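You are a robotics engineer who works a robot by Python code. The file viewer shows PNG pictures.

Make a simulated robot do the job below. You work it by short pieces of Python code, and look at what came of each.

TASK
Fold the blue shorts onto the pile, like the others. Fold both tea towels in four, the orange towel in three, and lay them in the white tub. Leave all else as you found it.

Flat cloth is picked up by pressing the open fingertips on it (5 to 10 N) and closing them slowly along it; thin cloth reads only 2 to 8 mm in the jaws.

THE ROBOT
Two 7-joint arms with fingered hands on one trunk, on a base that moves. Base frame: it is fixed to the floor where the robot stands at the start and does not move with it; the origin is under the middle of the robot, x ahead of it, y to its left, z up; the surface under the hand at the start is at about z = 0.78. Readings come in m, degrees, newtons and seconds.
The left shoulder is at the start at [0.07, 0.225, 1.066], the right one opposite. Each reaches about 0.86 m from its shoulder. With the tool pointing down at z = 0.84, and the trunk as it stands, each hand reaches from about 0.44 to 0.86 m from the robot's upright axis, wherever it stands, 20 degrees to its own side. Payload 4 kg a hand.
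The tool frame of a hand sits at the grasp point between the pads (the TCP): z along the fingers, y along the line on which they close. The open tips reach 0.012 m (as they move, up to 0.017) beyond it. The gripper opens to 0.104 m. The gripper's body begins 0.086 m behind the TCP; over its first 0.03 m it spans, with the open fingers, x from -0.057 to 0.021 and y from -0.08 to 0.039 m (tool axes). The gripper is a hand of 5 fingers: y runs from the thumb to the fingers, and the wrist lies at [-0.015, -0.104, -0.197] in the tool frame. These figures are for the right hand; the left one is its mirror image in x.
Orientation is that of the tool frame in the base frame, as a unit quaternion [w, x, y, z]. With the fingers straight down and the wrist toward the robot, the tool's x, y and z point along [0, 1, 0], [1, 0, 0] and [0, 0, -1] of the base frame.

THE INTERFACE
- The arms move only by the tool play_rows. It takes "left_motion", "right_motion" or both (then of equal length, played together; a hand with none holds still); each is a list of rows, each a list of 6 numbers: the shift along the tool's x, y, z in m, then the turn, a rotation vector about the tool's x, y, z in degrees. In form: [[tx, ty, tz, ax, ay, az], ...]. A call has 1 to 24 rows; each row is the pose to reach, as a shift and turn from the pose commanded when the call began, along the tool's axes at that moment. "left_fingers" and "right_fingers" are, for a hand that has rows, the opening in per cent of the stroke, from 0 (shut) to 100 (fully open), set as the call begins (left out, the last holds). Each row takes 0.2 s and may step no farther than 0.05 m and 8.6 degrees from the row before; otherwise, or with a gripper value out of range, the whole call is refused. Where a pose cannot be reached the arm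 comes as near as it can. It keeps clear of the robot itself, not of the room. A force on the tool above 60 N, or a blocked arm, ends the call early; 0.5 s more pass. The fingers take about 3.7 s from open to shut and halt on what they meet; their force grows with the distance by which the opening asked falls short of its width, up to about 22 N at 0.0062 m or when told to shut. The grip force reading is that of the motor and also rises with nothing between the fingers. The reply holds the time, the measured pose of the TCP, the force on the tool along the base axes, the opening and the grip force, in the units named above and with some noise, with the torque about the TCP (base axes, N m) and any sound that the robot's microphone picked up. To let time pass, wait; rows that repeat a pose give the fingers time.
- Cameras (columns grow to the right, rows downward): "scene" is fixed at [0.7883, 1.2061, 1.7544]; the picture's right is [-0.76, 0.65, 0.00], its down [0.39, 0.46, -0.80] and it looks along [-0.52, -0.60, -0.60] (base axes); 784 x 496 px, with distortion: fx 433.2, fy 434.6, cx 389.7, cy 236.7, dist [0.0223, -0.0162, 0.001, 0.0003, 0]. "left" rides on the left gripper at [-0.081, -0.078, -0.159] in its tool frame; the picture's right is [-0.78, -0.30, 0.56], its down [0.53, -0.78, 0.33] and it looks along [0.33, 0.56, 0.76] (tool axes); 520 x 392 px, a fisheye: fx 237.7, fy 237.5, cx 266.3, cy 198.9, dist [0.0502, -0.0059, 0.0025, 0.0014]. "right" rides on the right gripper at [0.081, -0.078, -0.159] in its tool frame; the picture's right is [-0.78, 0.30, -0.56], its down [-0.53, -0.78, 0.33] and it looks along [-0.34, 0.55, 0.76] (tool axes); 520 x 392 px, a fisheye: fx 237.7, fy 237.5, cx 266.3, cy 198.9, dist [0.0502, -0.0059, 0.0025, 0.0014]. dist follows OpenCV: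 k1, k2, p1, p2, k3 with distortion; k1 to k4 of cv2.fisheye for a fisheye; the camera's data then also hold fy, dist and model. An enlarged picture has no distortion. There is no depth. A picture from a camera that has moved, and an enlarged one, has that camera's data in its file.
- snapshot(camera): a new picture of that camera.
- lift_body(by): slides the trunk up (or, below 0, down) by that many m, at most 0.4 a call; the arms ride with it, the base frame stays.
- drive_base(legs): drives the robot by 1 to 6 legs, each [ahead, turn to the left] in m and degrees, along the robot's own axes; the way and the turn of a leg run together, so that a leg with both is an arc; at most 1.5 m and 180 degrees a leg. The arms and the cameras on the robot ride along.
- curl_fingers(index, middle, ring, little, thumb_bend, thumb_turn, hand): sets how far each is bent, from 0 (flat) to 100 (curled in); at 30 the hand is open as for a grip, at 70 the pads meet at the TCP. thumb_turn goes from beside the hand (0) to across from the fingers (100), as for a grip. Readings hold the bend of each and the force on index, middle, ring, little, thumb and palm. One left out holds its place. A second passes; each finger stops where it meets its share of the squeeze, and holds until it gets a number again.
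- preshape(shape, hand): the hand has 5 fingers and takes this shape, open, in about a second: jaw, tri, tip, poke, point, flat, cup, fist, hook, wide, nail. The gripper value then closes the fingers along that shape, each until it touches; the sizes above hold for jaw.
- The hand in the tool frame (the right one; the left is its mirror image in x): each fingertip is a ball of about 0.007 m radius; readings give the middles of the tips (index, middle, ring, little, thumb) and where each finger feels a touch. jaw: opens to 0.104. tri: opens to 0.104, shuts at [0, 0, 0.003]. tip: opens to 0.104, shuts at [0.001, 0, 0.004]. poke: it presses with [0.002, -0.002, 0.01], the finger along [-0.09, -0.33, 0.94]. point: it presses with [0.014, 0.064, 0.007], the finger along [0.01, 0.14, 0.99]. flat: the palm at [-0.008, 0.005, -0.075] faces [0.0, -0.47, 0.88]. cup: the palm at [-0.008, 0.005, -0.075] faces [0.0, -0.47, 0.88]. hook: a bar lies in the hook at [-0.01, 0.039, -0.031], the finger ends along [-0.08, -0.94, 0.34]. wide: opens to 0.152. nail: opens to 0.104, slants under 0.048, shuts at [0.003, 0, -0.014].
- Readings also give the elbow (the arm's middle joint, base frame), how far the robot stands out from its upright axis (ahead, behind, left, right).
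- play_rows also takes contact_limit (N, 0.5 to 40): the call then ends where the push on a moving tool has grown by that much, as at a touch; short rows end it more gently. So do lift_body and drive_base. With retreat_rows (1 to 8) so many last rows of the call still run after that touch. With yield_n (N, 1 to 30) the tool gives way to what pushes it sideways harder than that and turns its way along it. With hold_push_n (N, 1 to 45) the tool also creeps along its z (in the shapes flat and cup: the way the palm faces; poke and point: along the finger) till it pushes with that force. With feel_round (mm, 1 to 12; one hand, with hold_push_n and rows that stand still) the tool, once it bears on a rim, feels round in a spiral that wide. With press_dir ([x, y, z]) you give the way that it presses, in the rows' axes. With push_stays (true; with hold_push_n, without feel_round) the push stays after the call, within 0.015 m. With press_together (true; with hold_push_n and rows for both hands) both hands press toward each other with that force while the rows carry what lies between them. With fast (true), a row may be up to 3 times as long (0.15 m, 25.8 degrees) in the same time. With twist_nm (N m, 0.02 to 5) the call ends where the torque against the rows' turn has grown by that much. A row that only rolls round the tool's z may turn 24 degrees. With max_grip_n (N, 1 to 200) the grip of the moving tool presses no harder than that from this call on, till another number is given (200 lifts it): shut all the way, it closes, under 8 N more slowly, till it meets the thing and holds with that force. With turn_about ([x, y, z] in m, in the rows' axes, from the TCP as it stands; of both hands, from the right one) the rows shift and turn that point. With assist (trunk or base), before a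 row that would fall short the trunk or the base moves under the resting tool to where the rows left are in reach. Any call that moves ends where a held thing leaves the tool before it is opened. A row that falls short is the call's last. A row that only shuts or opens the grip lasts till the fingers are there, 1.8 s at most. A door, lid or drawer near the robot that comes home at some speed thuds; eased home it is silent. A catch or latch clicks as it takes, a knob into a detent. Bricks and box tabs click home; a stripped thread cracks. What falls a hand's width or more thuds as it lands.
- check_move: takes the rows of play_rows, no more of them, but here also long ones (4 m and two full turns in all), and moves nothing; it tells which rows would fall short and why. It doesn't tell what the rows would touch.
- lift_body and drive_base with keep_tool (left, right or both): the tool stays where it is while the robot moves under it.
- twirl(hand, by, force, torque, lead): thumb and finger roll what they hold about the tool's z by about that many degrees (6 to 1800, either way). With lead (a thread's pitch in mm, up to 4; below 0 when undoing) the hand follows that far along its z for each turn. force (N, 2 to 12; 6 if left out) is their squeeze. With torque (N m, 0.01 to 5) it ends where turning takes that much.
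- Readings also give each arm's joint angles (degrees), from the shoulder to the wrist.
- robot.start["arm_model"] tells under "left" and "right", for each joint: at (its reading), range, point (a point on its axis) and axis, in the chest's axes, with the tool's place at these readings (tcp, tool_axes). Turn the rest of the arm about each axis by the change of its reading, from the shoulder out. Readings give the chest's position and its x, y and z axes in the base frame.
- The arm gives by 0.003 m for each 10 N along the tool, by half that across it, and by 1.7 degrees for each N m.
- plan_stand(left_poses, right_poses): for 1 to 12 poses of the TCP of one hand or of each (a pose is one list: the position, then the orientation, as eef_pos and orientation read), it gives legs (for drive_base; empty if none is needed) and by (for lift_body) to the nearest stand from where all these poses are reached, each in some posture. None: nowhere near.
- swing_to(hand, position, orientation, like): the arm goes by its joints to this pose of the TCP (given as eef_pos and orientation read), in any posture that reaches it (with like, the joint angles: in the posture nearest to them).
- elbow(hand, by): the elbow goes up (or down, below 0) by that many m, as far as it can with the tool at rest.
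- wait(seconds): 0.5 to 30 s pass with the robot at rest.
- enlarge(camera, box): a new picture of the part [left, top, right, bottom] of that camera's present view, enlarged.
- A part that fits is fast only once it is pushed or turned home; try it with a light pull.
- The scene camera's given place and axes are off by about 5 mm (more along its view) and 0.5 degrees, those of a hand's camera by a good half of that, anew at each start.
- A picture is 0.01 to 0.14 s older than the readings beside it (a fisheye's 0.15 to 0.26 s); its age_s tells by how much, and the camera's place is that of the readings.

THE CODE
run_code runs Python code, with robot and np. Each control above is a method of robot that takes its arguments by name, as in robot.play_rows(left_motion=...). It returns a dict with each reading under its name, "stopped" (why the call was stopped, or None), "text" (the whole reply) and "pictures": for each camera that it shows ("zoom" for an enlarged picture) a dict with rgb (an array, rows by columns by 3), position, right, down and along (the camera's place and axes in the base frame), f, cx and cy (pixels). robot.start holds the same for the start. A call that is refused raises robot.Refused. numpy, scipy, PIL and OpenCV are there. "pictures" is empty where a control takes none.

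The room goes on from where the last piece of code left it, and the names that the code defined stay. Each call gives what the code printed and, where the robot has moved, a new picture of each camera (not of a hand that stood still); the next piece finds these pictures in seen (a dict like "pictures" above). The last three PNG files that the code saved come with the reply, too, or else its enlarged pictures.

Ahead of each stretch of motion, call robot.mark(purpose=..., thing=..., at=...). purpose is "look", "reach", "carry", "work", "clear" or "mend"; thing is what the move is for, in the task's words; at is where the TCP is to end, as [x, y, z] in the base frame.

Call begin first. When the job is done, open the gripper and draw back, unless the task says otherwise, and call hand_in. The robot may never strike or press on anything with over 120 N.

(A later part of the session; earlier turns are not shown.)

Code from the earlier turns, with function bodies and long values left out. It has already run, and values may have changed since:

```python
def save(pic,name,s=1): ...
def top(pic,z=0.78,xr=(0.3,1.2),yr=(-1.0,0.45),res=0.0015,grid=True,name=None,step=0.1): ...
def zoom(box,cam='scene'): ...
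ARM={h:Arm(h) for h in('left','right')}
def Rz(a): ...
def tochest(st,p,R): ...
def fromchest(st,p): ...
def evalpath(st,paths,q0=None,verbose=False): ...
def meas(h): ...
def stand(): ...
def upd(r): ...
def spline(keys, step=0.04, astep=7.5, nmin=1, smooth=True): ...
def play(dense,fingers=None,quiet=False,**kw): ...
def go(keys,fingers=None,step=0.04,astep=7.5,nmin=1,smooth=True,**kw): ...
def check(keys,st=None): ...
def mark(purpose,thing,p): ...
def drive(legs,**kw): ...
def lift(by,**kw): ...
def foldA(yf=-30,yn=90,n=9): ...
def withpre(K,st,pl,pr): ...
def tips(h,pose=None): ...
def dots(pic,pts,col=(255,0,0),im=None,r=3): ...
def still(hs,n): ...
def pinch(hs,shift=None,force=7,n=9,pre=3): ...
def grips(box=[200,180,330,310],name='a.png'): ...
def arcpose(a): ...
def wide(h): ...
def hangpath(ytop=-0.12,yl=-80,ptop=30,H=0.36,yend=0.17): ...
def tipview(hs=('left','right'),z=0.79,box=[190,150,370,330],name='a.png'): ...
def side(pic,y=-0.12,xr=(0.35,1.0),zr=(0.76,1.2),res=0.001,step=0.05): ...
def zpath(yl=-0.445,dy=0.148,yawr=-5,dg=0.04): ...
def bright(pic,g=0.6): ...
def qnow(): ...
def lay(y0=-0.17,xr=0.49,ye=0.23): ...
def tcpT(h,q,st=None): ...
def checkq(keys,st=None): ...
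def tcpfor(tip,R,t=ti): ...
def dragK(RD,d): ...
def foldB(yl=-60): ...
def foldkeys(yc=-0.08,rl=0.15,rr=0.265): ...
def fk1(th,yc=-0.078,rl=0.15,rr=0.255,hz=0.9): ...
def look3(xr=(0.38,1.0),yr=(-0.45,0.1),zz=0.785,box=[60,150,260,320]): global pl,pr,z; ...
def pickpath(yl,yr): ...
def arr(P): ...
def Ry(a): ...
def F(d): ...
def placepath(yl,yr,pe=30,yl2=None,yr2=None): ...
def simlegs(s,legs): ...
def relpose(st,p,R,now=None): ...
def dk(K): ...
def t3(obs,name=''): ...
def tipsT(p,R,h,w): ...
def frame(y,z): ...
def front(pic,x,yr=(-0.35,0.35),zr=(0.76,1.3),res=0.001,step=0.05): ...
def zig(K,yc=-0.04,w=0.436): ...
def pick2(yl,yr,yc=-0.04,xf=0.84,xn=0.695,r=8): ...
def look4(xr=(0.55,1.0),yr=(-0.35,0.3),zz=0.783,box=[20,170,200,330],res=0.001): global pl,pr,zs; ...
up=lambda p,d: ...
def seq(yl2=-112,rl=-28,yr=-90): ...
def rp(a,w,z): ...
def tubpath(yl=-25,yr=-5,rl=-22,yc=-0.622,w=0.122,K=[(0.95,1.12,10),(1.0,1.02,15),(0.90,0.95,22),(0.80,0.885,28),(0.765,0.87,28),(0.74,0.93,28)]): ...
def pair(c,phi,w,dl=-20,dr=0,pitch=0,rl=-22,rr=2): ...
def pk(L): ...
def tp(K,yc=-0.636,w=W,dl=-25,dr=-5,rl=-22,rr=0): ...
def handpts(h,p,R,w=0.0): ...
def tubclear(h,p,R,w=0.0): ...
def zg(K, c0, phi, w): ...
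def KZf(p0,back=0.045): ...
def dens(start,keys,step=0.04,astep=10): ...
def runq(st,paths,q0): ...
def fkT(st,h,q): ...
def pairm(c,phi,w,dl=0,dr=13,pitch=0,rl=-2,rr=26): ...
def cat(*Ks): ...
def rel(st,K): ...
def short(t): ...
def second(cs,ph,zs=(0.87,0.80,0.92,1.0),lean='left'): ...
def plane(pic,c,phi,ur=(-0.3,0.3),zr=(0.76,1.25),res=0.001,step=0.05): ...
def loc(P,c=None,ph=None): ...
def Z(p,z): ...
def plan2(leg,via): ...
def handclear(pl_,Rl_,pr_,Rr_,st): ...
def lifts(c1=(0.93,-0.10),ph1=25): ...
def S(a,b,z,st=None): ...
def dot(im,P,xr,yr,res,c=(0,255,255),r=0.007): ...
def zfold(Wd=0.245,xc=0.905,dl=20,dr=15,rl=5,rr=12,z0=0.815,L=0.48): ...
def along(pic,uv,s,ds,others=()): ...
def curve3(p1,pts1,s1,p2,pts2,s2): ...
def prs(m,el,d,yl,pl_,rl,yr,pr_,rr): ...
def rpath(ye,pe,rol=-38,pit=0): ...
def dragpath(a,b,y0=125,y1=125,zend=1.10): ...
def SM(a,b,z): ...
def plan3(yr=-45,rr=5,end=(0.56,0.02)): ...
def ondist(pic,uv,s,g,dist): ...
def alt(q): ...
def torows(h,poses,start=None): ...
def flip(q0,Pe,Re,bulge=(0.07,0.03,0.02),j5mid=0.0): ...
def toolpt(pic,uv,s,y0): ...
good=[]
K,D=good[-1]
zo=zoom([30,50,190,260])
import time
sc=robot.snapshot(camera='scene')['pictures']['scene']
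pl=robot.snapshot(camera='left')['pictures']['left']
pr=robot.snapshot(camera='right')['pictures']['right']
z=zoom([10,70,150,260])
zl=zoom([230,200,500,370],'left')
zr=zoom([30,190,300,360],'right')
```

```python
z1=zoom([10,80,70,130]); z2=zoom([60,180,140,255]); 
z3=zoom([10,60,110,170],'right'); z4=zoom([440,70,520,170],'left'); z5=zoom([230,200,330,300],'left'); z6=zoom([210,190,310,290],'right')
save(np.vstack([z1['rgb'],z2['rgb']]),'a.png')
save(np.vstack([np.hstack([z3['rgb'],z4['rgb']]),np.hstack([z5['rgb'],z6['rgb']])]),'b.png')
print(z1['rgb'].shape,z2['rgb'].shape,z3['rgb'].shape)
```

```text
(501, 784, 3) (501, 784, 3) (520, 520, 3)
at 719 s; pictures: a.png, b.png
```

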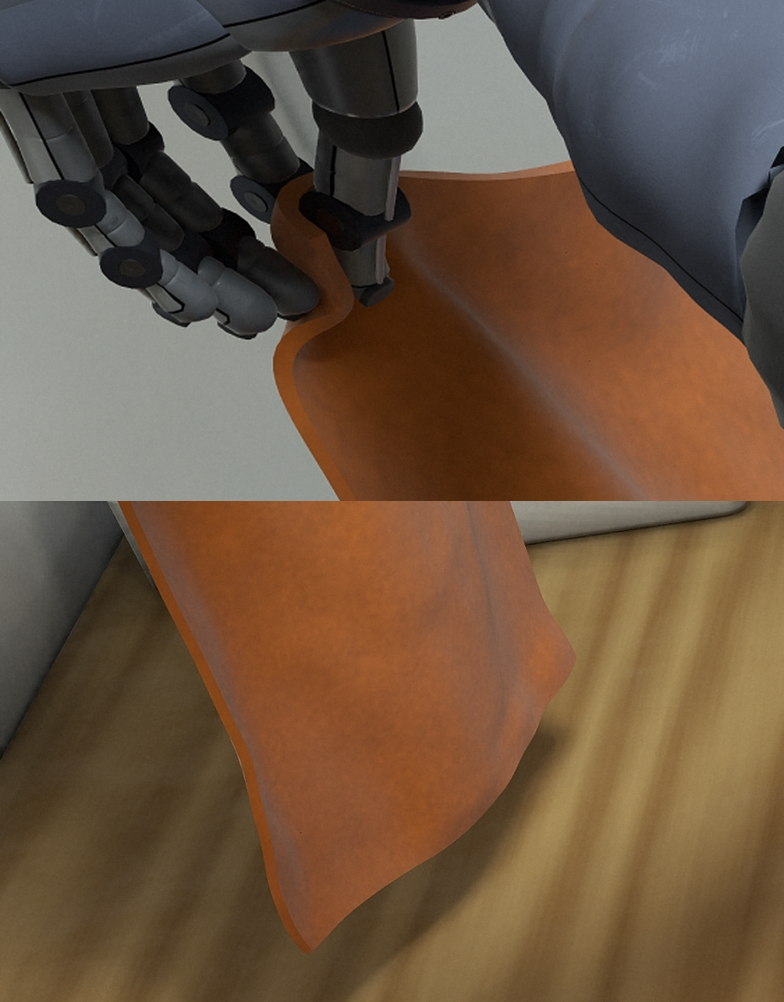

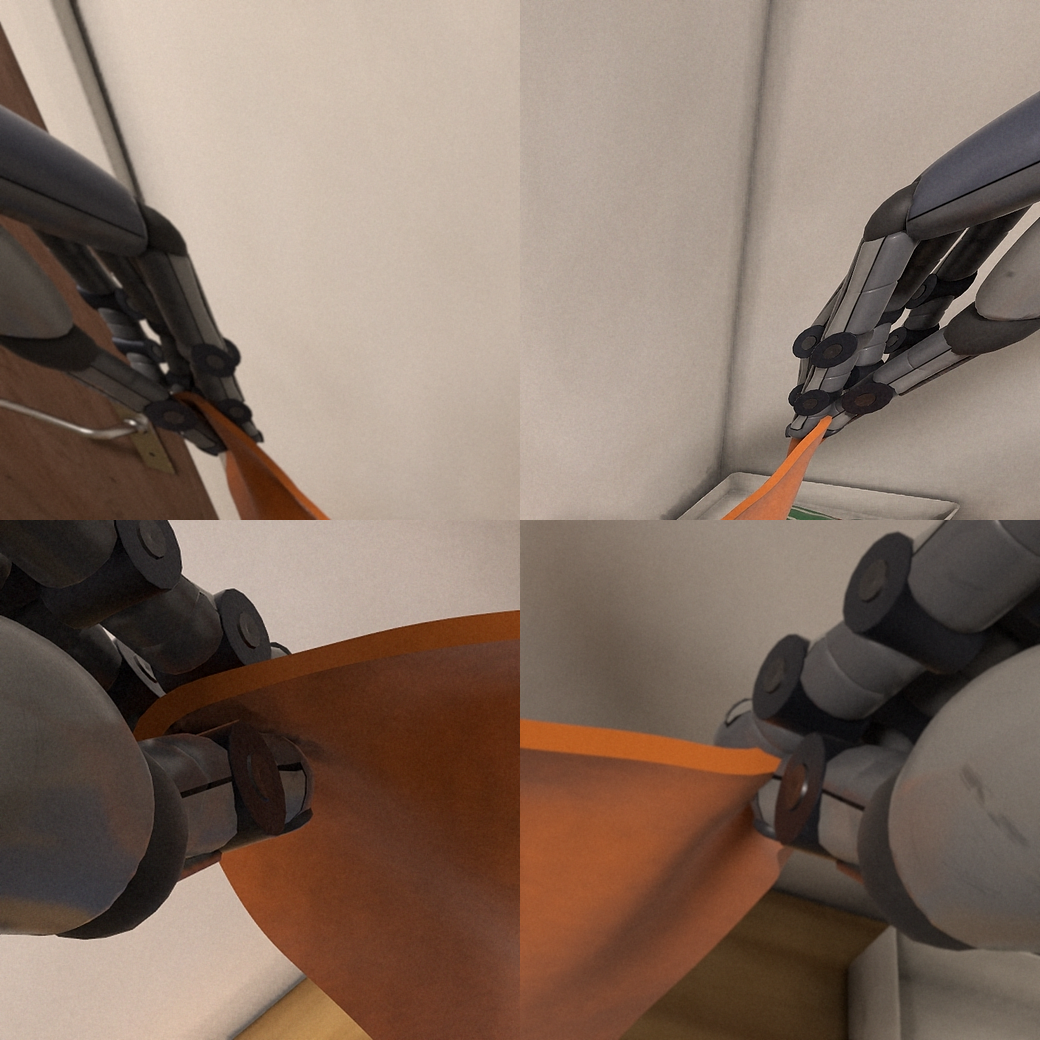

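```python
zl2=zoom([310,270,470,360],'left'); zr2=zoom([60,255,220,350],'right')
save(np.hstack([zl2['rgb'],zr2['rgb']]),'a.png',1.4)
print(zl2['rgb'].shape)
t3([(z2,(312,451),1),(zl,(120,204),1),(zr,(247,125),1)],'BL')
t3([(z2,(576,156),1),(zr,(385,196),1)],'BR')
t3([(z2,(576,156),1),(zr,(385,196),1),(zl,(252,150),1)],'BR3')
```

```text
(520, 520, 3)
BL [0.8516 0.0651 0.8851] [0.0063 0.0081 0.0118]
BR [ 0.776  -0.2194  0.86  ] [0.0025 0.0025]
BR3 [ 0.7741 -0.2183  0.8607] [0.0009 0.0042 0.0033]
at 719 s; pictures: a.png
```

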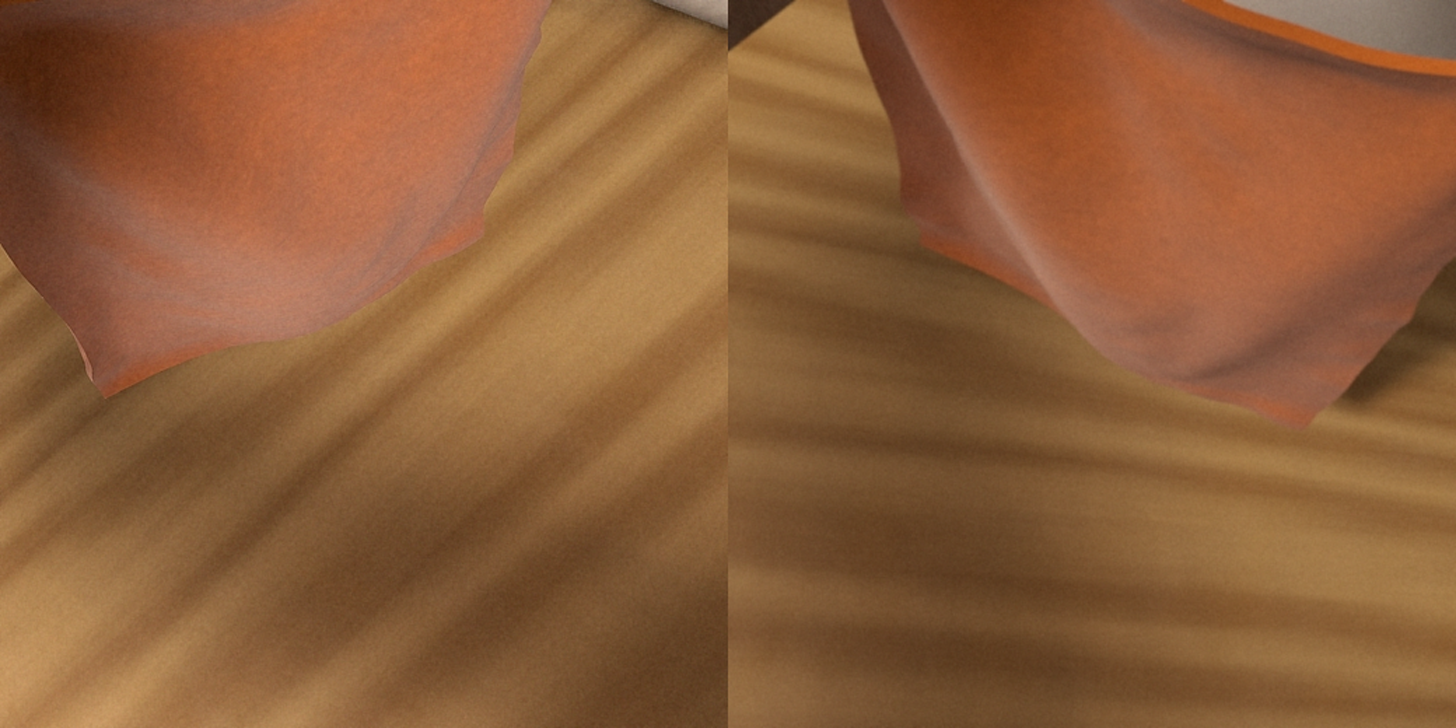

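```python
BL=t3([(z2,(312,451),1),(zl2,(105,399),1.4),(zr2,(922-728,244),1.4)],'BL')
BR=t3([(z2,(576,156),1),(zr2,(1308-728,427),1.4),(zl2,(482,238),1.4)],'BR')
e=curve3(z2,[(312,451),(350,412),(400,378),(450,348),(490,312),(520,262),(548,205),(576,156)],1,zl2,[(105,399),(190,360),(260,341),(320,331),(380,295),(430,262),(482,238)],1.4)
e=np.array(e); print(np.linalg.norm(np.diff(e,axis=0),axis=1).sum(), np.linalg.norm(BL-BR))
```

```text
BL [0.8502 0.0605 0.8784] [0.0014 0.0017 0.0031]
BR [ 0.7754 -0.2211  0.8591] [0.0013 0.0042 0.003 ]
(105, 399) [0.848 0.06  0.878] [0.0001 0.0001]
(190, 360) [ 0.834 -0.007  0.863] [0.0001 0.0001]
(260, 341) [ 0.817 -0.057  0.849] [0.0001 0.0001]
(320, 331) [ 0.797 -0.093  0.853] [0.0001 0.0001]
(380, 295) [ 0.789 -0.142  0.855] [0. 0.]
(430, 262) [ 0.782 -0.184  0.856] [0.0001 0.0001]
(482, 238) [ 0.773 -0.22   0.86 ] [0.0007 0.0007]
0.2954233064438959 0.29197994567101515
at 719 s; pictures: none, as the robot has not moved
```

```python
zt=zoom([250,260,370,392],'right'); zt2=zoom([410,120,520,240],'left')
ims=[top(p,z,(0.68,1.14),(-0.82,-0.46),0.0008,step=0.05) for p,z in ((zt,0.857),(zt,0.82),(zt2,0.857))]
save(np.hstack(ims),'a.png')
QN=qnow()
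def zf2(Wd=0.255,xc=0.903,dl=20,dr=15,rl=5,rr=12,P=(25,25,20,15,20,28,30,28),dz=-0.012):
    K=[(-0.70,1.36),(-0.72,1.29),(-0.63,1.21),(-0.53,1.10),(-0.63,1.04),(-0.73,0.95),(-0.65,0.91),(-0.565,0.86)]
    out=pk([pair((xc,y,z),-90,Wd,dl,dr,p,rl,rr) for (y,z),p in zip(K,P)])
    out['left']=[(p+np.array([0,0,dz]),R) for p,R in out['left']]
    return out
st0=stand()
def startat(st): return {h:(fromchest(st,tochest(st0,*meas(h))[0]),Rz(st[2])@tochest(st0,*meas(h))[1]) for h in ('left','right')}
t0=time.time(); res=[]
for st in [(0.375,y,hd,cz) for y in(-0.18,-0.23) for hd in (-40,-50) for cz in (1.13,1.22,1.30)]:
    K=zf2(); e=F(evalpath(st,dens(startat(st),K,0.06,12),QN)); print(st,e)
print(time.time()-t0)
```

```text
(0.375, -0.18, -40, 1.13) {'err': 0.0319, 'arms': 0.058, 'chest': 0.037, 'margin': 13.0, 'elb_y': -0.69, 'elb_z': 1.2}
(0.375, -0.18, -40, 1.22) {'err': 0.0305, 'arms': 0.059, 'chest': 0.028, 'margin': 2.0, 'elb_y': -0.69, 'elb_z': 1.28}
(0.375, -0.18, -40, 1.3) {'err': 0.0397, 'arms': 0.034, 'chest': 0.028, 'margin': 1.0, 'elb_y': -0.69, 'elb_z': 1.17}
(0.375, -0.18, -50, 1.13) {'err': 0.0337, 'arms': 0.06, 'chest': 0.036, 'margin': 1.0, 'elb_y': -0.67, 'elb_z': 1.2}
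(0.375, -0.18, -50, 1.22) {'err': 0.0002, 'arms': 0.068, 'chest': 0.037, 'margin': 9.0, 'elb_y': -0.67, 'elb_z': 1.02}
(0.375, -0.18, -50, 1.3) {'err': 0.0022, 'arms': 0.068, 'chest': 0.026, 'margin': 3.0, 'elb_y': -0.67, 'elb_z': 1.07}
(0.375, -0.23, -40, 1.13) {'err': 0.0355, 'arms': 0.06, 'chest': 0.026, 'margin': 1.0, 'elb_y': -0.74, 'elb_z': 1.2}
(0.375, -0.23, -40, 1.22) {'err': 0.0002, 'arms': 0.063, 'chest': 0.04, 'margin': 11.0, 'elb_y': -0.74, 'elb_z': 1.02}
(0.375, -0.23, -40, 1.3) {'err': 0.0036, 'arms': 0.063, 'chest': 0.033, 'margin': 5.0, 'elb_y': -0.74, 'elb_z': 1.07}
(0.375, -0.23, -50, 1.13) {'err': 0.0058, 'arms': 0.068, 'chest': 0.015, 'margin': 5.0, 'elb_y': -0.72, 'elb_z': 0.98}
(0.375, -0.23, -50, 1.22) {'err': 0.0002, 'arms': 0.068, 'chest': 0.02, 'margin': 6.0, 'elb_y': -0.72, 'elb_z': 1.03}
(0.375, -0.23, -50, 1.3) {'err': 0.0002, 'arms': 0.068, 'chest': 0.015, 'margin': 6.0, 'elb_y': -0.72, 'elb_z': 1.08}
1.976538896560669
at 719 s; pictures: a.png
```

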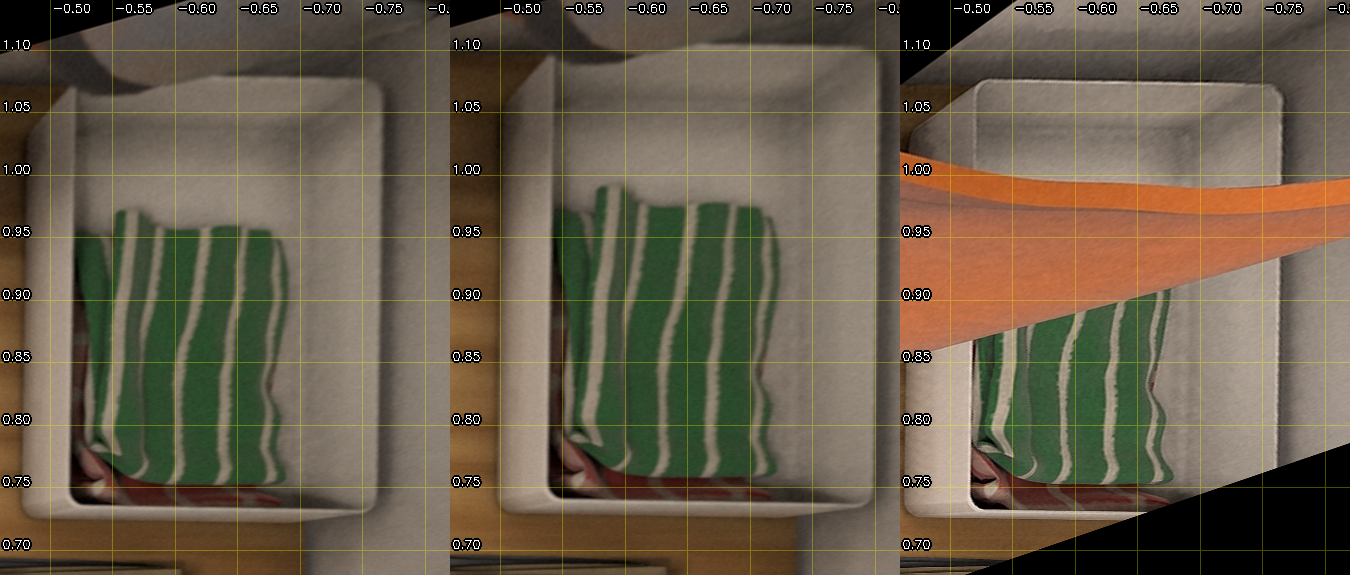

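```python
def zf3(cz,Wd=0.255,xc=0.903,dl=20,dr=15,rl=5,rr=12,P=(22,20,15,20,28,30,28),dz=-0.012):
    K=[(-0.715,1.29),(-0.63,1.21),(-0.53,1.10),(-0.63,1.04),(-0.73,0.95),(-0.65,0.91),(-0.565,0.86)]
    out=pk([pair((xc,y,z),-90,Wd,dl,dr,p,rl,rr) for (y,z),p in zip(K,P)])
    out['left']=[(p+np.array([0,0,dz]),R) for p,R in out['left']]
    return out
t0=time.time(); res=[]
for st in [(x,y,hd,cz) for x in (0.375,0.35) for y in(-0.18,-0.205) for hd in (-44,-50,-56) for cz in (1.25,)]:
    for dl,dr in ((20,15),(20,25),(12,15),(28,25)):
        K=zf3(st[3],dl=dl,dr=dr); e=F(evalpath(st,dens(startat(st),K,0.06,12),QN))
        if e['err']<0.004: print(st,dl,dr,e)
print(time.time()-t0)
```

```text
(0.375, -0.18, -44, 1.25) 28 25 {'err': 0.0032, 'arms': 0.074, 'chest': 0.037, 'margin': 1.0, 'elb_y': -0.69, 'elb_z': 1.03}
(0.375, -0.18, -50, 1.25) 20 15 {'err': 0.0002, 'arms': 0.068, 'chest': 0.034, 'margin': 7.0, 'elb_y': -0.67, 'elb_z': 1.04}
(0.375, -0.18, -50, 1.25) 20 25 {'err': 0.0002, 'arms': 0.084, 'chest': 0.044, 'margin': 1.0, 'elb_y': -0.68, 'elb_z': 1.04}
(0.375, -0.18, -50, 1.25) 12 15 {'err': 0.0002, 'arms': 0.076, 'chest': 0.034, 'margin': 7.0, 'elb_y': -0.67, 'elb_z': 1.03}
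(0.375, -0.18, -50, 1.25) 28 25 {'err': 0.0002, 'arms': 0.078, 'chest': 0.044, 'margin': 1.0, 'elb_y': -0.68, 'elb_z': 1.03}
(0.375, -0.18, -56, 1.25) 20 15 {'err': 0.0002, 'arms': 0.07, 'chest': 0.023, 'margin': 6.0, 'elb_y': -0.66, 'elb_z': 1.05}
(0.375, -0.18, -56, 1.25) 20 25 {'err': 0.0002, 'arms': 0.087, 'chest': 0.032, 'margin': 1.0, 'elb_y': -0.66, 'elb_z': 1.05}
(0.375, -0.18, -56, 1.25) 12 15 {'err': 0.0002, 'arms': 0.078, 'chest': 0.023, 'margin': 6.0, 'elb_y': -0.66, 'elb_z': 1.06}
(0.375, -0.18, -56, 1.25) 28 25 {'err': 0.0002, 'arms': 0.08, 'chest': 0.032, 'margin': 1.0, 'elb_y': -0.66, 'elb_z': 1.04}
(0.375, -0.205, -44, 1.25) 20 15 {'err': 0.0002, 'arms': 0.066, 'chest': 0.038, 'margin': 9.0, 'elb_y': -0.71, 'elb_z': 1.04}
(0.375, -0.205, -44, 1.25) 20 25 {'err': 0.0002, 'arms': 0.081, 'chest': 0.048, 'margin': 1.0, 'elb_y': -0.71, 'elb_z': 1.04}
(0.375, -0.205, -44, 1.25) 12 15 {'err': 0.0003, 'arms': 0.074, 'chest': 0.038, 'margin': 9.0, 'elb_y': -0.71, 'elb_z': 1.02}
(0.375, -0.205, -44, 1.25) 28 25 {'err': 0.0002, 'arms': 0.074, 'chest': 0.048, 'margin': 1.0, 'elb_y': -0.71, 'elb_z': 1.03}
(0.375, -0.205, -50, 1.25) 20 15 {'err': 0.0002, 'arms': 0.068, 'chest': 0.028, 'margin': 9.0, 'elb_y': -0.7, 'elb_z': 1.05}
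(0.375, -0.205, -50, 1.25) 20 25 {'err': 0.0002, 'arms': 0.084, 'chest': 0.038, 'margin': 1.0, 'elb_y': -0.7, 'elb_z': 1.05}
(0.375, -0.205, -50, 1.25) 12 15 {'err': 0.0002, 'arms': 0.076, 'chest': 0.028, 'margin': 9.0, 'elb_y': -0.7, 'elb_z': 1.04}
(0.375, -0.205, -50, 1.25) 28 25 {'err': 0.0002, 'arms': 0.078, 'chest': 0.038, 'margin': 1.0, 'elb_y': -0.7, 'elb_z': 1.03}
(0.375, -0.205, -56, 1.25) 20 15 {'err': 0.0002, 'arms': 0.07, 'chest': 0.018, 'margin': 5.0, 'elb_y': -0.68, 'elb_z': 1.05}
(0.375, -0.205, -56, 1.25) 20 25 {'err': 0.0002, 'arms': 0.087, 'chest': 0.028, 'margin': 1.0, 'elb_y': -0.68, 'elb_z': 1.05}
(0.375, -0.205, -56, 1.25) 12 15 {'err': 0.0002, 'arms': 0.078, 'chest': 0.018, 'margin': 5.0, 'elb_y': -0.68, 'elb_z': 1.07}
(0.375, -0.205, -56, 1.25) 28 25 {'err': 0.0002, 'arms': 0.08, 'chest': 0.028, 'margin': 1.0, 'elb_y': -0.68, 'elb_z': 1.04}
(0.35, -0.18, -50, 1.25) 20 15 {'err': 0.0008, 'arms': 0.068, 'chest': 0.029, 'margin': 8.0, 'elb_y': -0.67, 'elb_z': 1.04}
(0.35, -0.18, -50, 1.25) 20 25 {'err': 0.0008, 'arms': 0.084, 'chest': 0.039, 'margin': 1.0, 'elb_y': -0.67, 'elb_z': 1.04}
(0.35, -0.18, -50, 1.25) 28 25 {'err': 0.0002, 'arms': 0.078, 'chest': 0.039, 'margin': 1.0, 'elb_y': -0.67, 'elb_z': 1.04}
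(0.35, -0.18, -56, 1.25) 20 15 {'err': 0.0002, 'arms': 0.07, 'chest': 0.018, 'margin': 5.0, 'elb_y': -0.66, 'elb_z': 1.05}
(0.35, -0.18, -56, 1.25) 20 25 {'err': 0.0002, 'arms': 0.087, 'chest': 0.027, 'margin': 1.0, 'elb_y': -0.66, 'elb_z': 1.05}
(0.35, -0.18, -56, 1.25) 12 15 {'err': 0.0002, 'arms': 0.078, 'chest': 0.018, 'margin': 5.0, 'elb_y': -0.66, 'elb_z': 1.03}
(0.35, -0.18, -56, 1.25) 28 25 {'err': 0.0002, 'arms': 0.081, 'chest': 0.027, 'margin': 1.0, 'elb_y': -0.66, 'elb_z': 1.04}
(0.35, -0.205, -44, 1.25) 28 25 {'err': 0.0002, 'arms': 0.074, 'chest': 0.045, 'margin': 1.0, 'elb_y': -0.71, 'elb_z': 1.03}
(0.35, -0.205, -50, 1.25) 20 15 {'err': 0.0002, 'arms': 0.068, 'chest': 0.024, 'margin': 8.0, 'elb_y': -0.7, 'elb_z': 1.05}
(0.35, -0.205, -50, 1.25) 20 25 {'err': 0.0002, 'arms': 0.084, 'chest': 0.034, 'margin': 1.0, 'elb_y': -0.7, 'elb_z': 1.05}
(0.35, -0.205, -50, 1.25) 12 15 {'err': 0.0002, 'arms': 0.076, 'chest': 0.024, 'margin': 8.0, 'elb_y': -0.7, 'elb_z': 1.02}
(0.35, -0.205, -50, 1.25) 28 25 {'err': 0.0002, 'arms': 0.078, 'chest': 0.034, 'margin': 1.0, 'elb_y': -0.7, 'elb_z': 1.04}
(0.35, -0.205, -56, 1.25) 20 15 {'err': 0.0002, 'arms': 0.07, 'chest': 0.013, 'margin': 2.0, 'elb_y': -0.68, 'elb_z': 1.06}
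(0.35, -0.205, -56, 1.25) 20 25 {'err': 0.0002, 'arms': 0.087, 'chest': 0.023, 'margin': 1.0, 'elb_y': -0.68, 'elb_z': 1.06}
(0.35, -0.205, -56, 1.25) 12 15 {'err': 0.0002, 'arms': 0.078, 'chest': 0.013, 'margin': 2.0, 'elb_y': -0.68, 'elb_z': 1.04}
(0.35, -0.205, -56, 1.25) 28 25 {'err': 0.0002, 'arms': 0.08, 'chest': 0.023, 'margin': 1.0, 'elb_y': -0.68, 'elb_z': 1.05}
6.713259935379028
at 719 s; pictures: none, as the robot has not moved
```

```python
stZ=(0.37,-0.19,-50,1.25)
def lv(K,dz=-0.012):
    K['left']=[(p+np.array([0,0,dz]),R) for p,R in K['left']]; return K
c=S(0.60,0.04,1.385); 
KC=lv(pk([pair(c,st0[2]-28,0.254,8,10,20,-4,12)]))
print(KC['left'][0][0],KC['right'][0][0])
# whole path in the frame of the later stand
def toZ(K): return {h:[(fromchest(stZ,tochest(st0,p,R)[0]),Rz(stZ[2])@tochest(st0,p,R)[1]) for p,R in K[h]] for h in K}
KZ=zf3(1.25,dl=18,dr=15)
ALL=cat(toZ(KC),KZ)
D=dens(startat(stZ),ALL,0.06,12); print(len(D['left']))
print(F(evalpath(stZ,D,QN,verbose=True)))
print(checkq(D,stZ))
q=runq(st0,dens({h:meas(h) for h in KC},KC),QN)
for s in [(0.261,-0.061,h,1.347) for h in (-5,-25,-50)]+[(0.37,-0.19,-50,1.347)]:
    print(s,[ (h,fromchest(s,ARM[h].fk(q[h],True)[2][3]).round(2),fromchest(s,ARM[h].fk(q[h],True)[0]).round(2)) for h in q])
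```

```text
[0.9309 0.0378 1.373 ] [ 0.7939 -0.1761  1.385 ]
19
0 left [104.  50. -81. 104.  73. -58.  46.] 0.0 [ 0.91 -0.11  1.31]
0 right [ 128.   38. -101.  121. -115.   80.  -79.] 0.0001 [ 0.24 -0.67  1.41]
1 left [102.  44. -77.  91.  75. -60.  32.] 0.0 [ 0.91 -0.15  1.31]
1 right [ 129.   31.  -98.  115. -113.   86.  -76.] 0.0001 [ 0.27 -0.66  1.43]
2 left [ 99.  37. -73.  77.  73. -59.  23.] 0.0 [ 0.9  -0.19  1.3 ]
2 right [ 126.   26. -100.  105. -116.   85.  -78.] 0.0001 [ 0.31 -0.66  1.43]
3 left [ 98.  28. -70.  60.  71. -57.  11.] 0.0 [ 0.88 -0.24  1.3 ]
3 right [ 124.   20. -101.   95. -117.   83.  -79.] 0.0001 [ 0.34 -0.65  1.43]
4 left [ 99.  16. -65.  35.  72. -54.  -5.] 0.0002 [ 0.85 -0.29  1.31]
4 right [ 122.   14. -103.   84. -118.   81.  -81.] 0.0001 [ 0.38 -0.64  1.42]
5 left [ 92.  28. -64.  56.  67. -55.   4.] 0.0 [ 0.89 -0.24  1.27]
5 right [ 122.   11. -105.   91. -118.   84.  -72.] 0.0001 [ 0.39 -0.63  1.42]
6 left [ 85.  37. -62.  69.  65. -56.   8.] 0.0 [ 0.9  -0.19  1.24]
6 right [ 121.    8. -106.   96. -118.   86.  -64.] 0.0001 [ 0.41 -0.62  1.41]
7 left [ 80.  42. -61.  77.  64. -56.   9.] 0.0 [ 0.91 -0.16  1.22]
7 right [ 119.    4. -108.   98. -118.   87.  -57.] 0.0001 [ 0.43 -0.61  1.41]
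8 left [ 75.  48. -60.  83.  63. -55.  10.] 0.0 [ 0.91 -0.12  1.2 ]
8 right [ 117.   -0. -110.  100. -117.   88.  -50.] 0.0001 [ 0.45 -0.6   1.4 ]
9 left [ 69.  53. -59.  88.  63. -53.  10.] 0.0 [ 0.91 -0.09  1.18]
9 right [ 115.   -5. -111.  100. -117.   88.  -44.] 0.0002 [ 0.47 -0.59  1.38]
10 left [ 67.  45. -59.  81.  58. -48.  11.] 0.0 [ 0.9  -0.13  1.16]
10 right [ 112.   -1. -117.  100. -124.   85.  -45.] 0.0002 [ 0.46 -0.61  1.36]
11 left [ 65.  36. -59.  71.  53. -42.   9.] 0.0 [ 0.89 -0.18  1.14]
11 right [ 107.    2. -121.   97. -132.   82.  -46.] 0.0002 [ 0.45 -0.63  1.34]
12 left [ 63.  30. -58.  62.  51. -35.   7.] 0.0 [ 0.88 -0.21  1.13]
12 right [ 102.    4. -123.   94. -140.   80.  -46.] 0.0002 [ 0.45 -0.64  1.31]
13 left [ 63.  23. -57.  51.  51. -27.   2.] 0.0 [ 0.85 -0.24  1.12]
13 right [  96.    6. -124.   90. -148.   79.  -46.] 0.0 [ 0.44 -0.65  1.27]
14 left [ 64.  14. -56.  34.  63. -18. -15.] 0.0002 [ 0.82 -0.29  1.12]
14 right [  91.    8. -125.   84. -155.   76.  -47.] 0.0 [ 0.43 -0.66  1.24]
15 left [ 56.  22. -54.  48.  52. -18.  -4.] 0.0001 [ 0.84 -0.23  1.09]
15 right [  88.    4. -126.   85. -156.   82.  -43.] 0.0 [ 0.45 -0.64  1.23]
16 left [ 49.  28. -51.  57.  47. -16.  -0.] 0.0 [ 0.85 -0.19  1.06]
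16 right [  86.   -2. -128.   86. -156.   87.  -38.] 0.0 [ 0.47 -0.62  1.22]
17 left [ 44.  33. -50.  63.  47. -16.   1.] 0.0 [ 0.85 -0.15  1.05]
17 right [  83.   -7. -130.   84. -154.   89.  -35.] 0.0 [ 0.49 -0.6   1.2 ]
18 left [ 39.  38. -49.  67.  48. -13.   1.] 0.0 [ 0.85 -0.11  1.05]
18 right [  79.  -12. -131.   82. -153.   92.  -33.] 0.0 [ 0.51 -0.57  1.18]
{'err': 0.0002, 'arms': 0.074, 'chest': 0.031, 'margin': 8.0, 'elb_y': -0.67, 'elb_z': 1.05}
(True, '')
(0.261, -0.061, -5, 1.347) [('left', array([0.61, 0.35, 1.4 ]), array([0.93, 0.03, 1.37])), ('right', array([ 0.53, -0.46,  1.52]), array([ 0.79, -0.18,  1.39]))]
(0.261, -0.061, -25, 1.347) [('left', array([0.73, 0.2 , 1.4 ]), array([ 0.92, -0.2 ,  1.37])), ('right', array([ 0.38, -0.53,  1.52]), array([ 0.72, -0.35,  1.39]))]
(0.261, -0.061, -50, 1.347) [('left', array([ 0.8 , -0.02,  1.4 ]), array([ 0.8 , -0.47,  1.37])), ('right', array([ 0.17, -0.54,  1.52]), array([ 0.55, -0.52,  1.39]))]
(0.37, -0.19, -50, 1.347) [('left', array([ 0.91, -0.15,  1.4 ]), array([ 0.91, -0.6 ,  1.37])), ('right', array([ 0.28, -0.67,  1.52]), array([ 0.66, -0.65,  1.39]))]
at 719 s; pictures: scene
```

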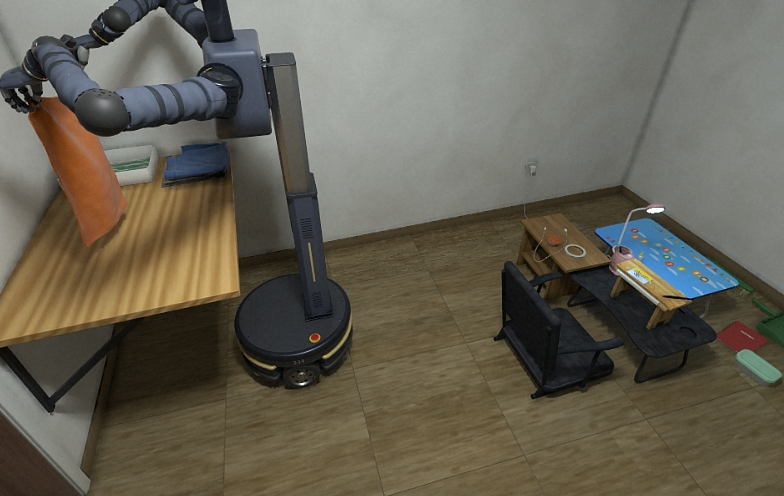

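```python
mark('carry','orange towel',KC['right'][0][0])
D=spline(KC,0.022,5)
ok,t=checkq(D); print(ok,t,len(D['left']))
if ok:
    play(D); time.sleep(2)
    QN=qnow(); print(QN)
    for s in [(0.37,-0.19,-50,1.347)]:
        print([ (h,fromchest(s,ARM[h].fk(QN[h],True)[2][3]).round(2)) for h in QN])
```

```text
True  6
left p [0.9305 0.0376 1.3731] ypr [-24.3  19.9  -3.9] F [ 1.5  0.1 -0.2] w 0.0 gf 21.9 ff [0.1, 0.0, 0.1, 0.0, 0.0, 0.1] q [110, 45, -88, 91, 79, -54, 34] elb [0.6  0.36 1.43]
right p [ 0.7939 -0.1766  1.3863] ypr [-22.5  20.3  11.8] F [ 0.3 -1.  -1.6] w 0.0 gf 22.6 ff [0.1, 0.1, 0.1, 0.1, 0.1, 0.0] q [135, 30, -105, 115, -110, 82, -75] elb [ 0.51 -0.45  1.55]
stand [ 0.261 -0.061 -4.629  1.347] t 720.9
{'left': array([109.8,  44.9, -87.5,  91.1,  78.8, -54.5,  34.5]), 'right': array([ 134.7,   29.9, -105. ,  114.6, -110.4,   81.5,  -74.6])}
[('left', array([ 0.9 , -0.14,  1.43])), ('right', array([ 0.27, -0.65,  1.55]))]
at 721 s; pictures: scene, right, left
```

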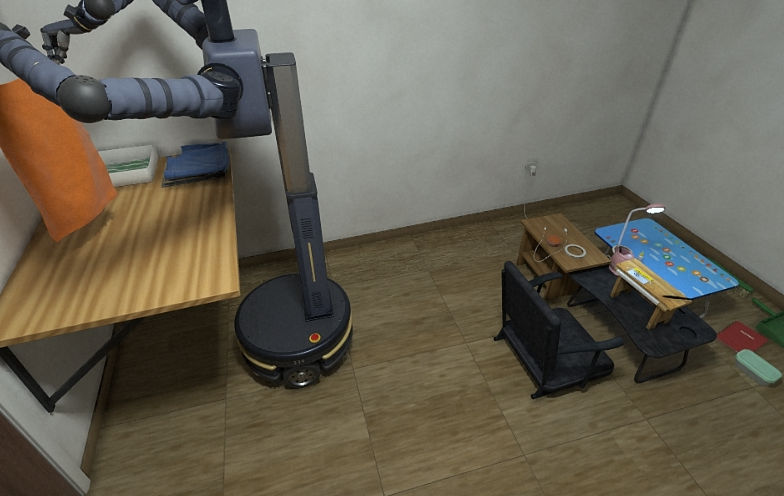

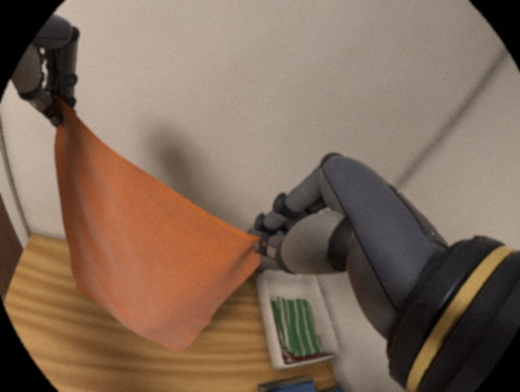

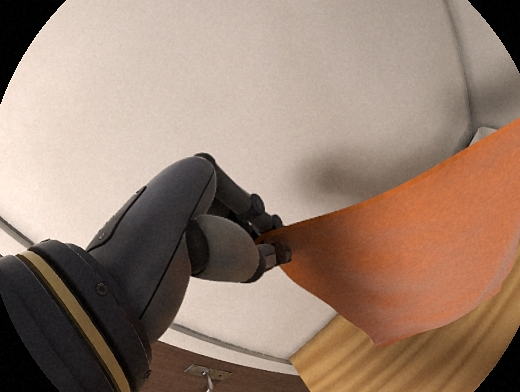

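```python
legs=[(0.0,-45.3),(0.169,0.0)]
print(simlegs(stand(),legs))
mark('carry','orange towel',(0.66,-0.65,1.386))
r=drive(legs); time.sleep(2)
print(stand())
```

```text
[  0.3698  -0.19   -49.9291]
left p [ 0.9119 -0.5982  1.3726] ypr [-70.1  20.   -4.1] F [ 1.6 -0.4  0.1] w 0.0 gf 22.0 ff [0.1, 0.1, 0.0, 0.0, 0.1, 0.1] q [110, 45, -87, 91, 79, -54, 34] elb [ 0.91 -0.14  1.43]
right p [ 0.6625 -0.6521  1.3851] ypr [-68.   19.9  11.9] F [-0.8 -1.2  0.3] w 0.0 gf 21.6 ff [0.0, 0.0, 0.0, 0.0, 0.0, 0.1] q [135, 30, -105, 115, -110, 82, -75] elb [ 0.27 -0.65  1.55]
stand [  0.371  -0.191 -50.002   1.347] t 725.3
(np.float64(0.37120092359301765), np.float64(-0.19105777744884056), np.float64(-50.001695883234476), np.float64(1.3467))
at 725 s; pictures: scene, right, left
```

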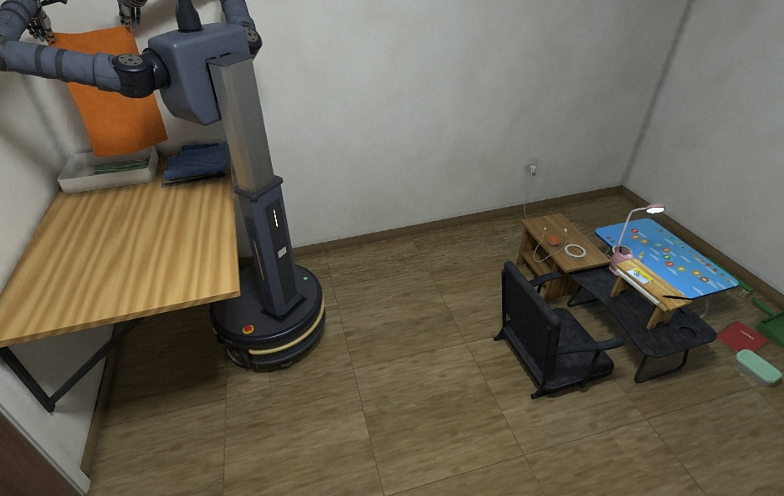

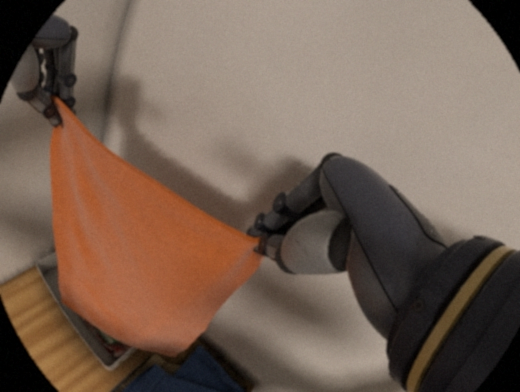

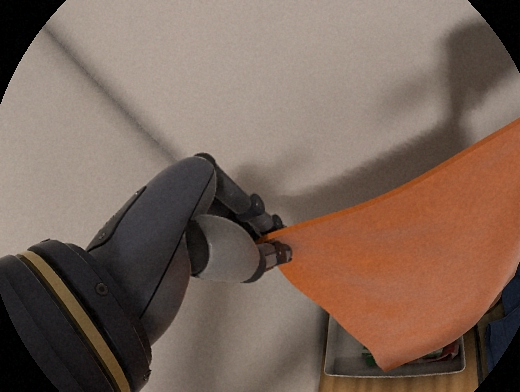

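```python
zs1=zoom([60,110,190,200]); zl2=zoom([320,280,520,392],'left'); zr2=zoom([20,240,240,392],'right')
save(zs1,'a.png'); save(np.hstack([zl2['rgb'],zr2['rgb']]),'b.png',1.4)
```

```text
at 728 s; pictures: a.png, b.png
```

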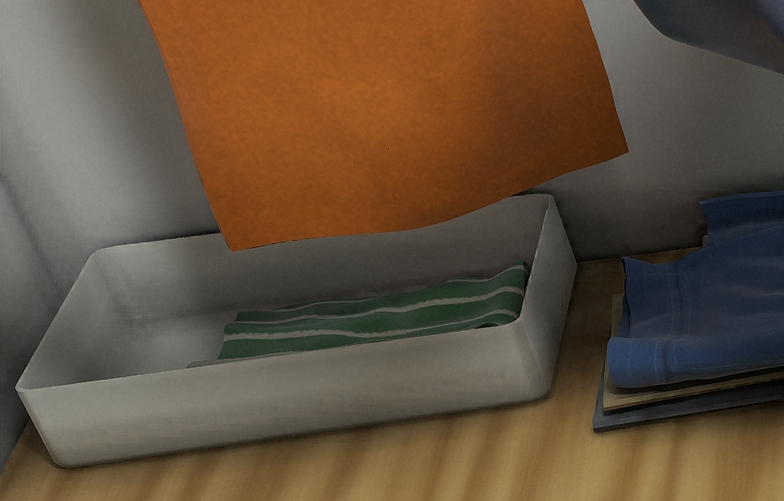

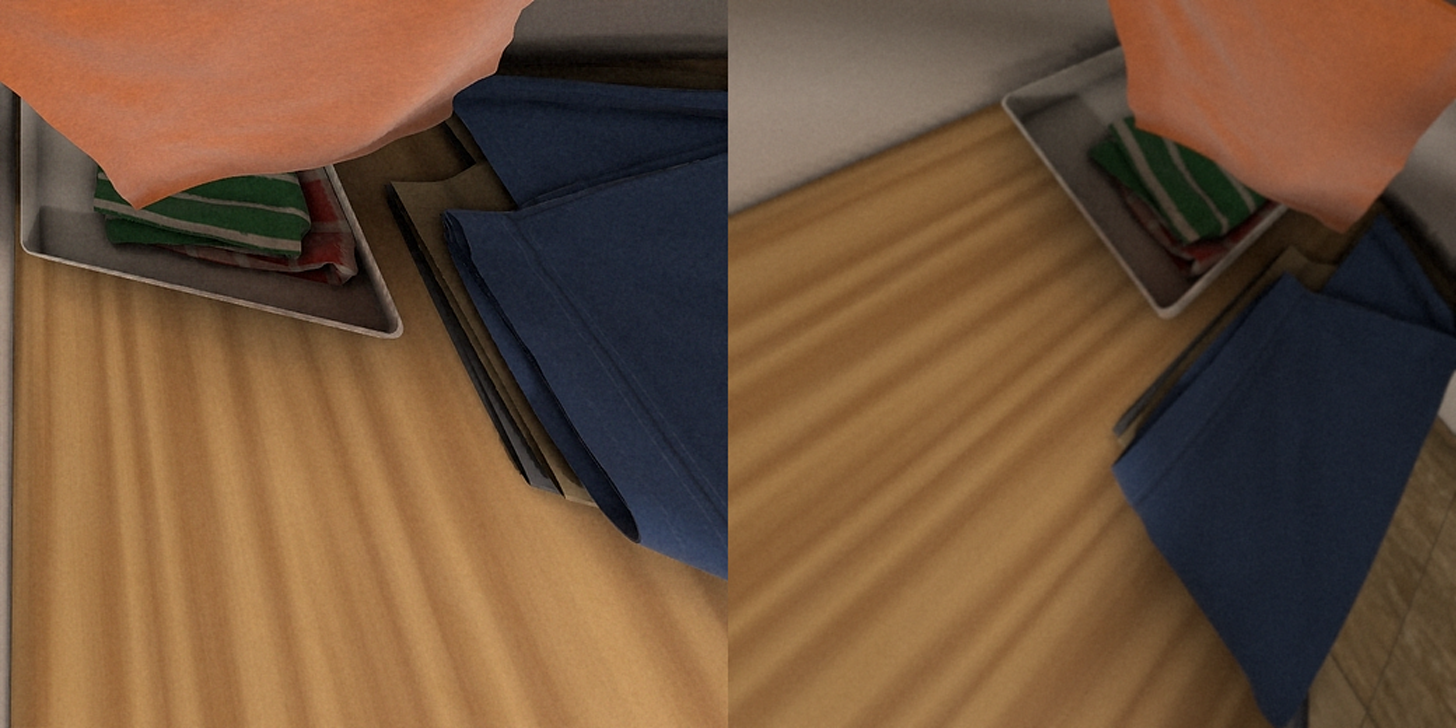

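```python
BL=t3([(zs1,(231,250),1),(zl2,(136,208),1.4),(zr2,(1135-728,124),1.4)],'BL')
BR=t3([(zs1,(628,151),1),(zr2,(1343-728,233),1.4)],'BR')
t3([(zs1,(628,151),1),(zr2,(1343-728,233),1.4),(zl2,(447,120),1.4)],'BR3')
t3([(zs1,(17,388),1),(zl2,(23,251),1.4),(zr2,(1004-728,101),1.4)],'tub far-left')
t3([(zs1,(519,320),1),(zl2,(399,334),1.4),(zr2,(1166-728,317),1.4)],'tub near-left')
print(meas('left')[0],meas('right')[0])
save(top(zl2,0.815,(0.68,1.14),(-0.82,-0.46),0.0008,step=0.05),'a.png')
```

```text
BL [ 0.9218 -0.5799  0.9157] [0.0021 0.0078 0.0093]
BR [ 0.6444 -0.6639  0.9185] [0.0002 0.0002]
BR3 [ 0.6454 -0.6664  0.917 ] [0.0009 0.0023 0.0024]
tub far-left [ 1.0748 -0.5199  0.8545] [0.0008 0.0018 0.0013]
tub near-left [ 0.7351 -0.5161  0.8536] [0.003  0.0027 0.0009]
[ 0.9119 -0.5982  1.3726] [ 0.6625 -0.6521  1.3851]
at 728 s; pictures: a.png
```

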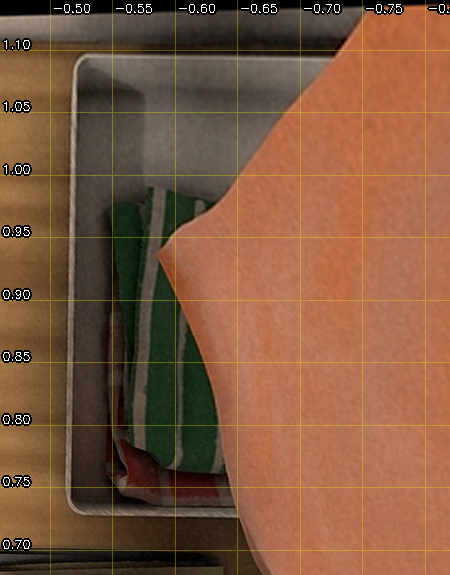

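```python
def PZ(y,z,p,xc=0.905,Wd=0.255,dl=18,dr=15,rl=5,rr=12,dz=-0.012,dy=0.0):
    (a,Ra),(b,Rb)=pair((xc,y,z),-90,Wd,dl,dr,p,rl,rr)
    return (a+np.array([0,dy,dz]),Ra),(b,Rb)
for y,z,p in [(-0.712,1.385,22),(-0.73,0.96,28),(-0.73,0.96,35)]:
    for h,(P,R) in zip(('left','right'),PZ(y,z,p)):
        Q,rr=handpts(h,P,R); print(h,(Q[:,1]-rr).min().round(3),(Q[:,0]+rr).max().round(3),end=' | ')
    print()
K=pk([PZ(-0.712,1.385,22)])
D=spline(K,0.018,4); ok,t=checkq(D); print(ok,t,len(D['left']))
if ok:
    mark('carry','orange towel',K['right'][0][0])
    play(D); robot.wait(seconds=2.5)
    zs1=zoom([50,115,180,205]); zl2=zoom([300,260,520,392],'left'); zr2=zoom([20,240,240,392],'right')
    save(zs1,'a.png'); save(np.hstack([zl2['rgb'],zr2['rgb']]),'b.png',1.4)
```

```text
left -0.744 1.087 | right -0.752 0.797 | 
left -0.759 1.085 | right -0.767 0.796 | 
left -0.755 1.083 | right -0.763 0.795 | 
True  10
left p [ 1.0313 -0.7112  1.3736] ypr [-72.1  22.1   4.8] F [ 1.6 -1.6 -0.1] w 0.0 gf 21.9 ff [0.0, 0.1, 0.1, 0.1, 0.1, 0.0] q [104, 19, -83, 38, 87, -48, -3] elb [ 0.85 -0.28  1.43]
right p [ 0.7775 -0.7108  1.3855] ypr [-75.   22.3  12. ] F [-1.8 -0.4  0.3] w 0.0 gf 21.4 ff [0.1, 0.0, 0.0, 0.0, 0.0, 0.1] q [126, 12, -108, 84, -115, 78, -79] elb [ 0.38 -0.63  1.53]
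stand [  0.371  -0.19  -50.002   1.346] t 733.1
at 736 s; pictures: scene, right, left, a.png, b.png
```

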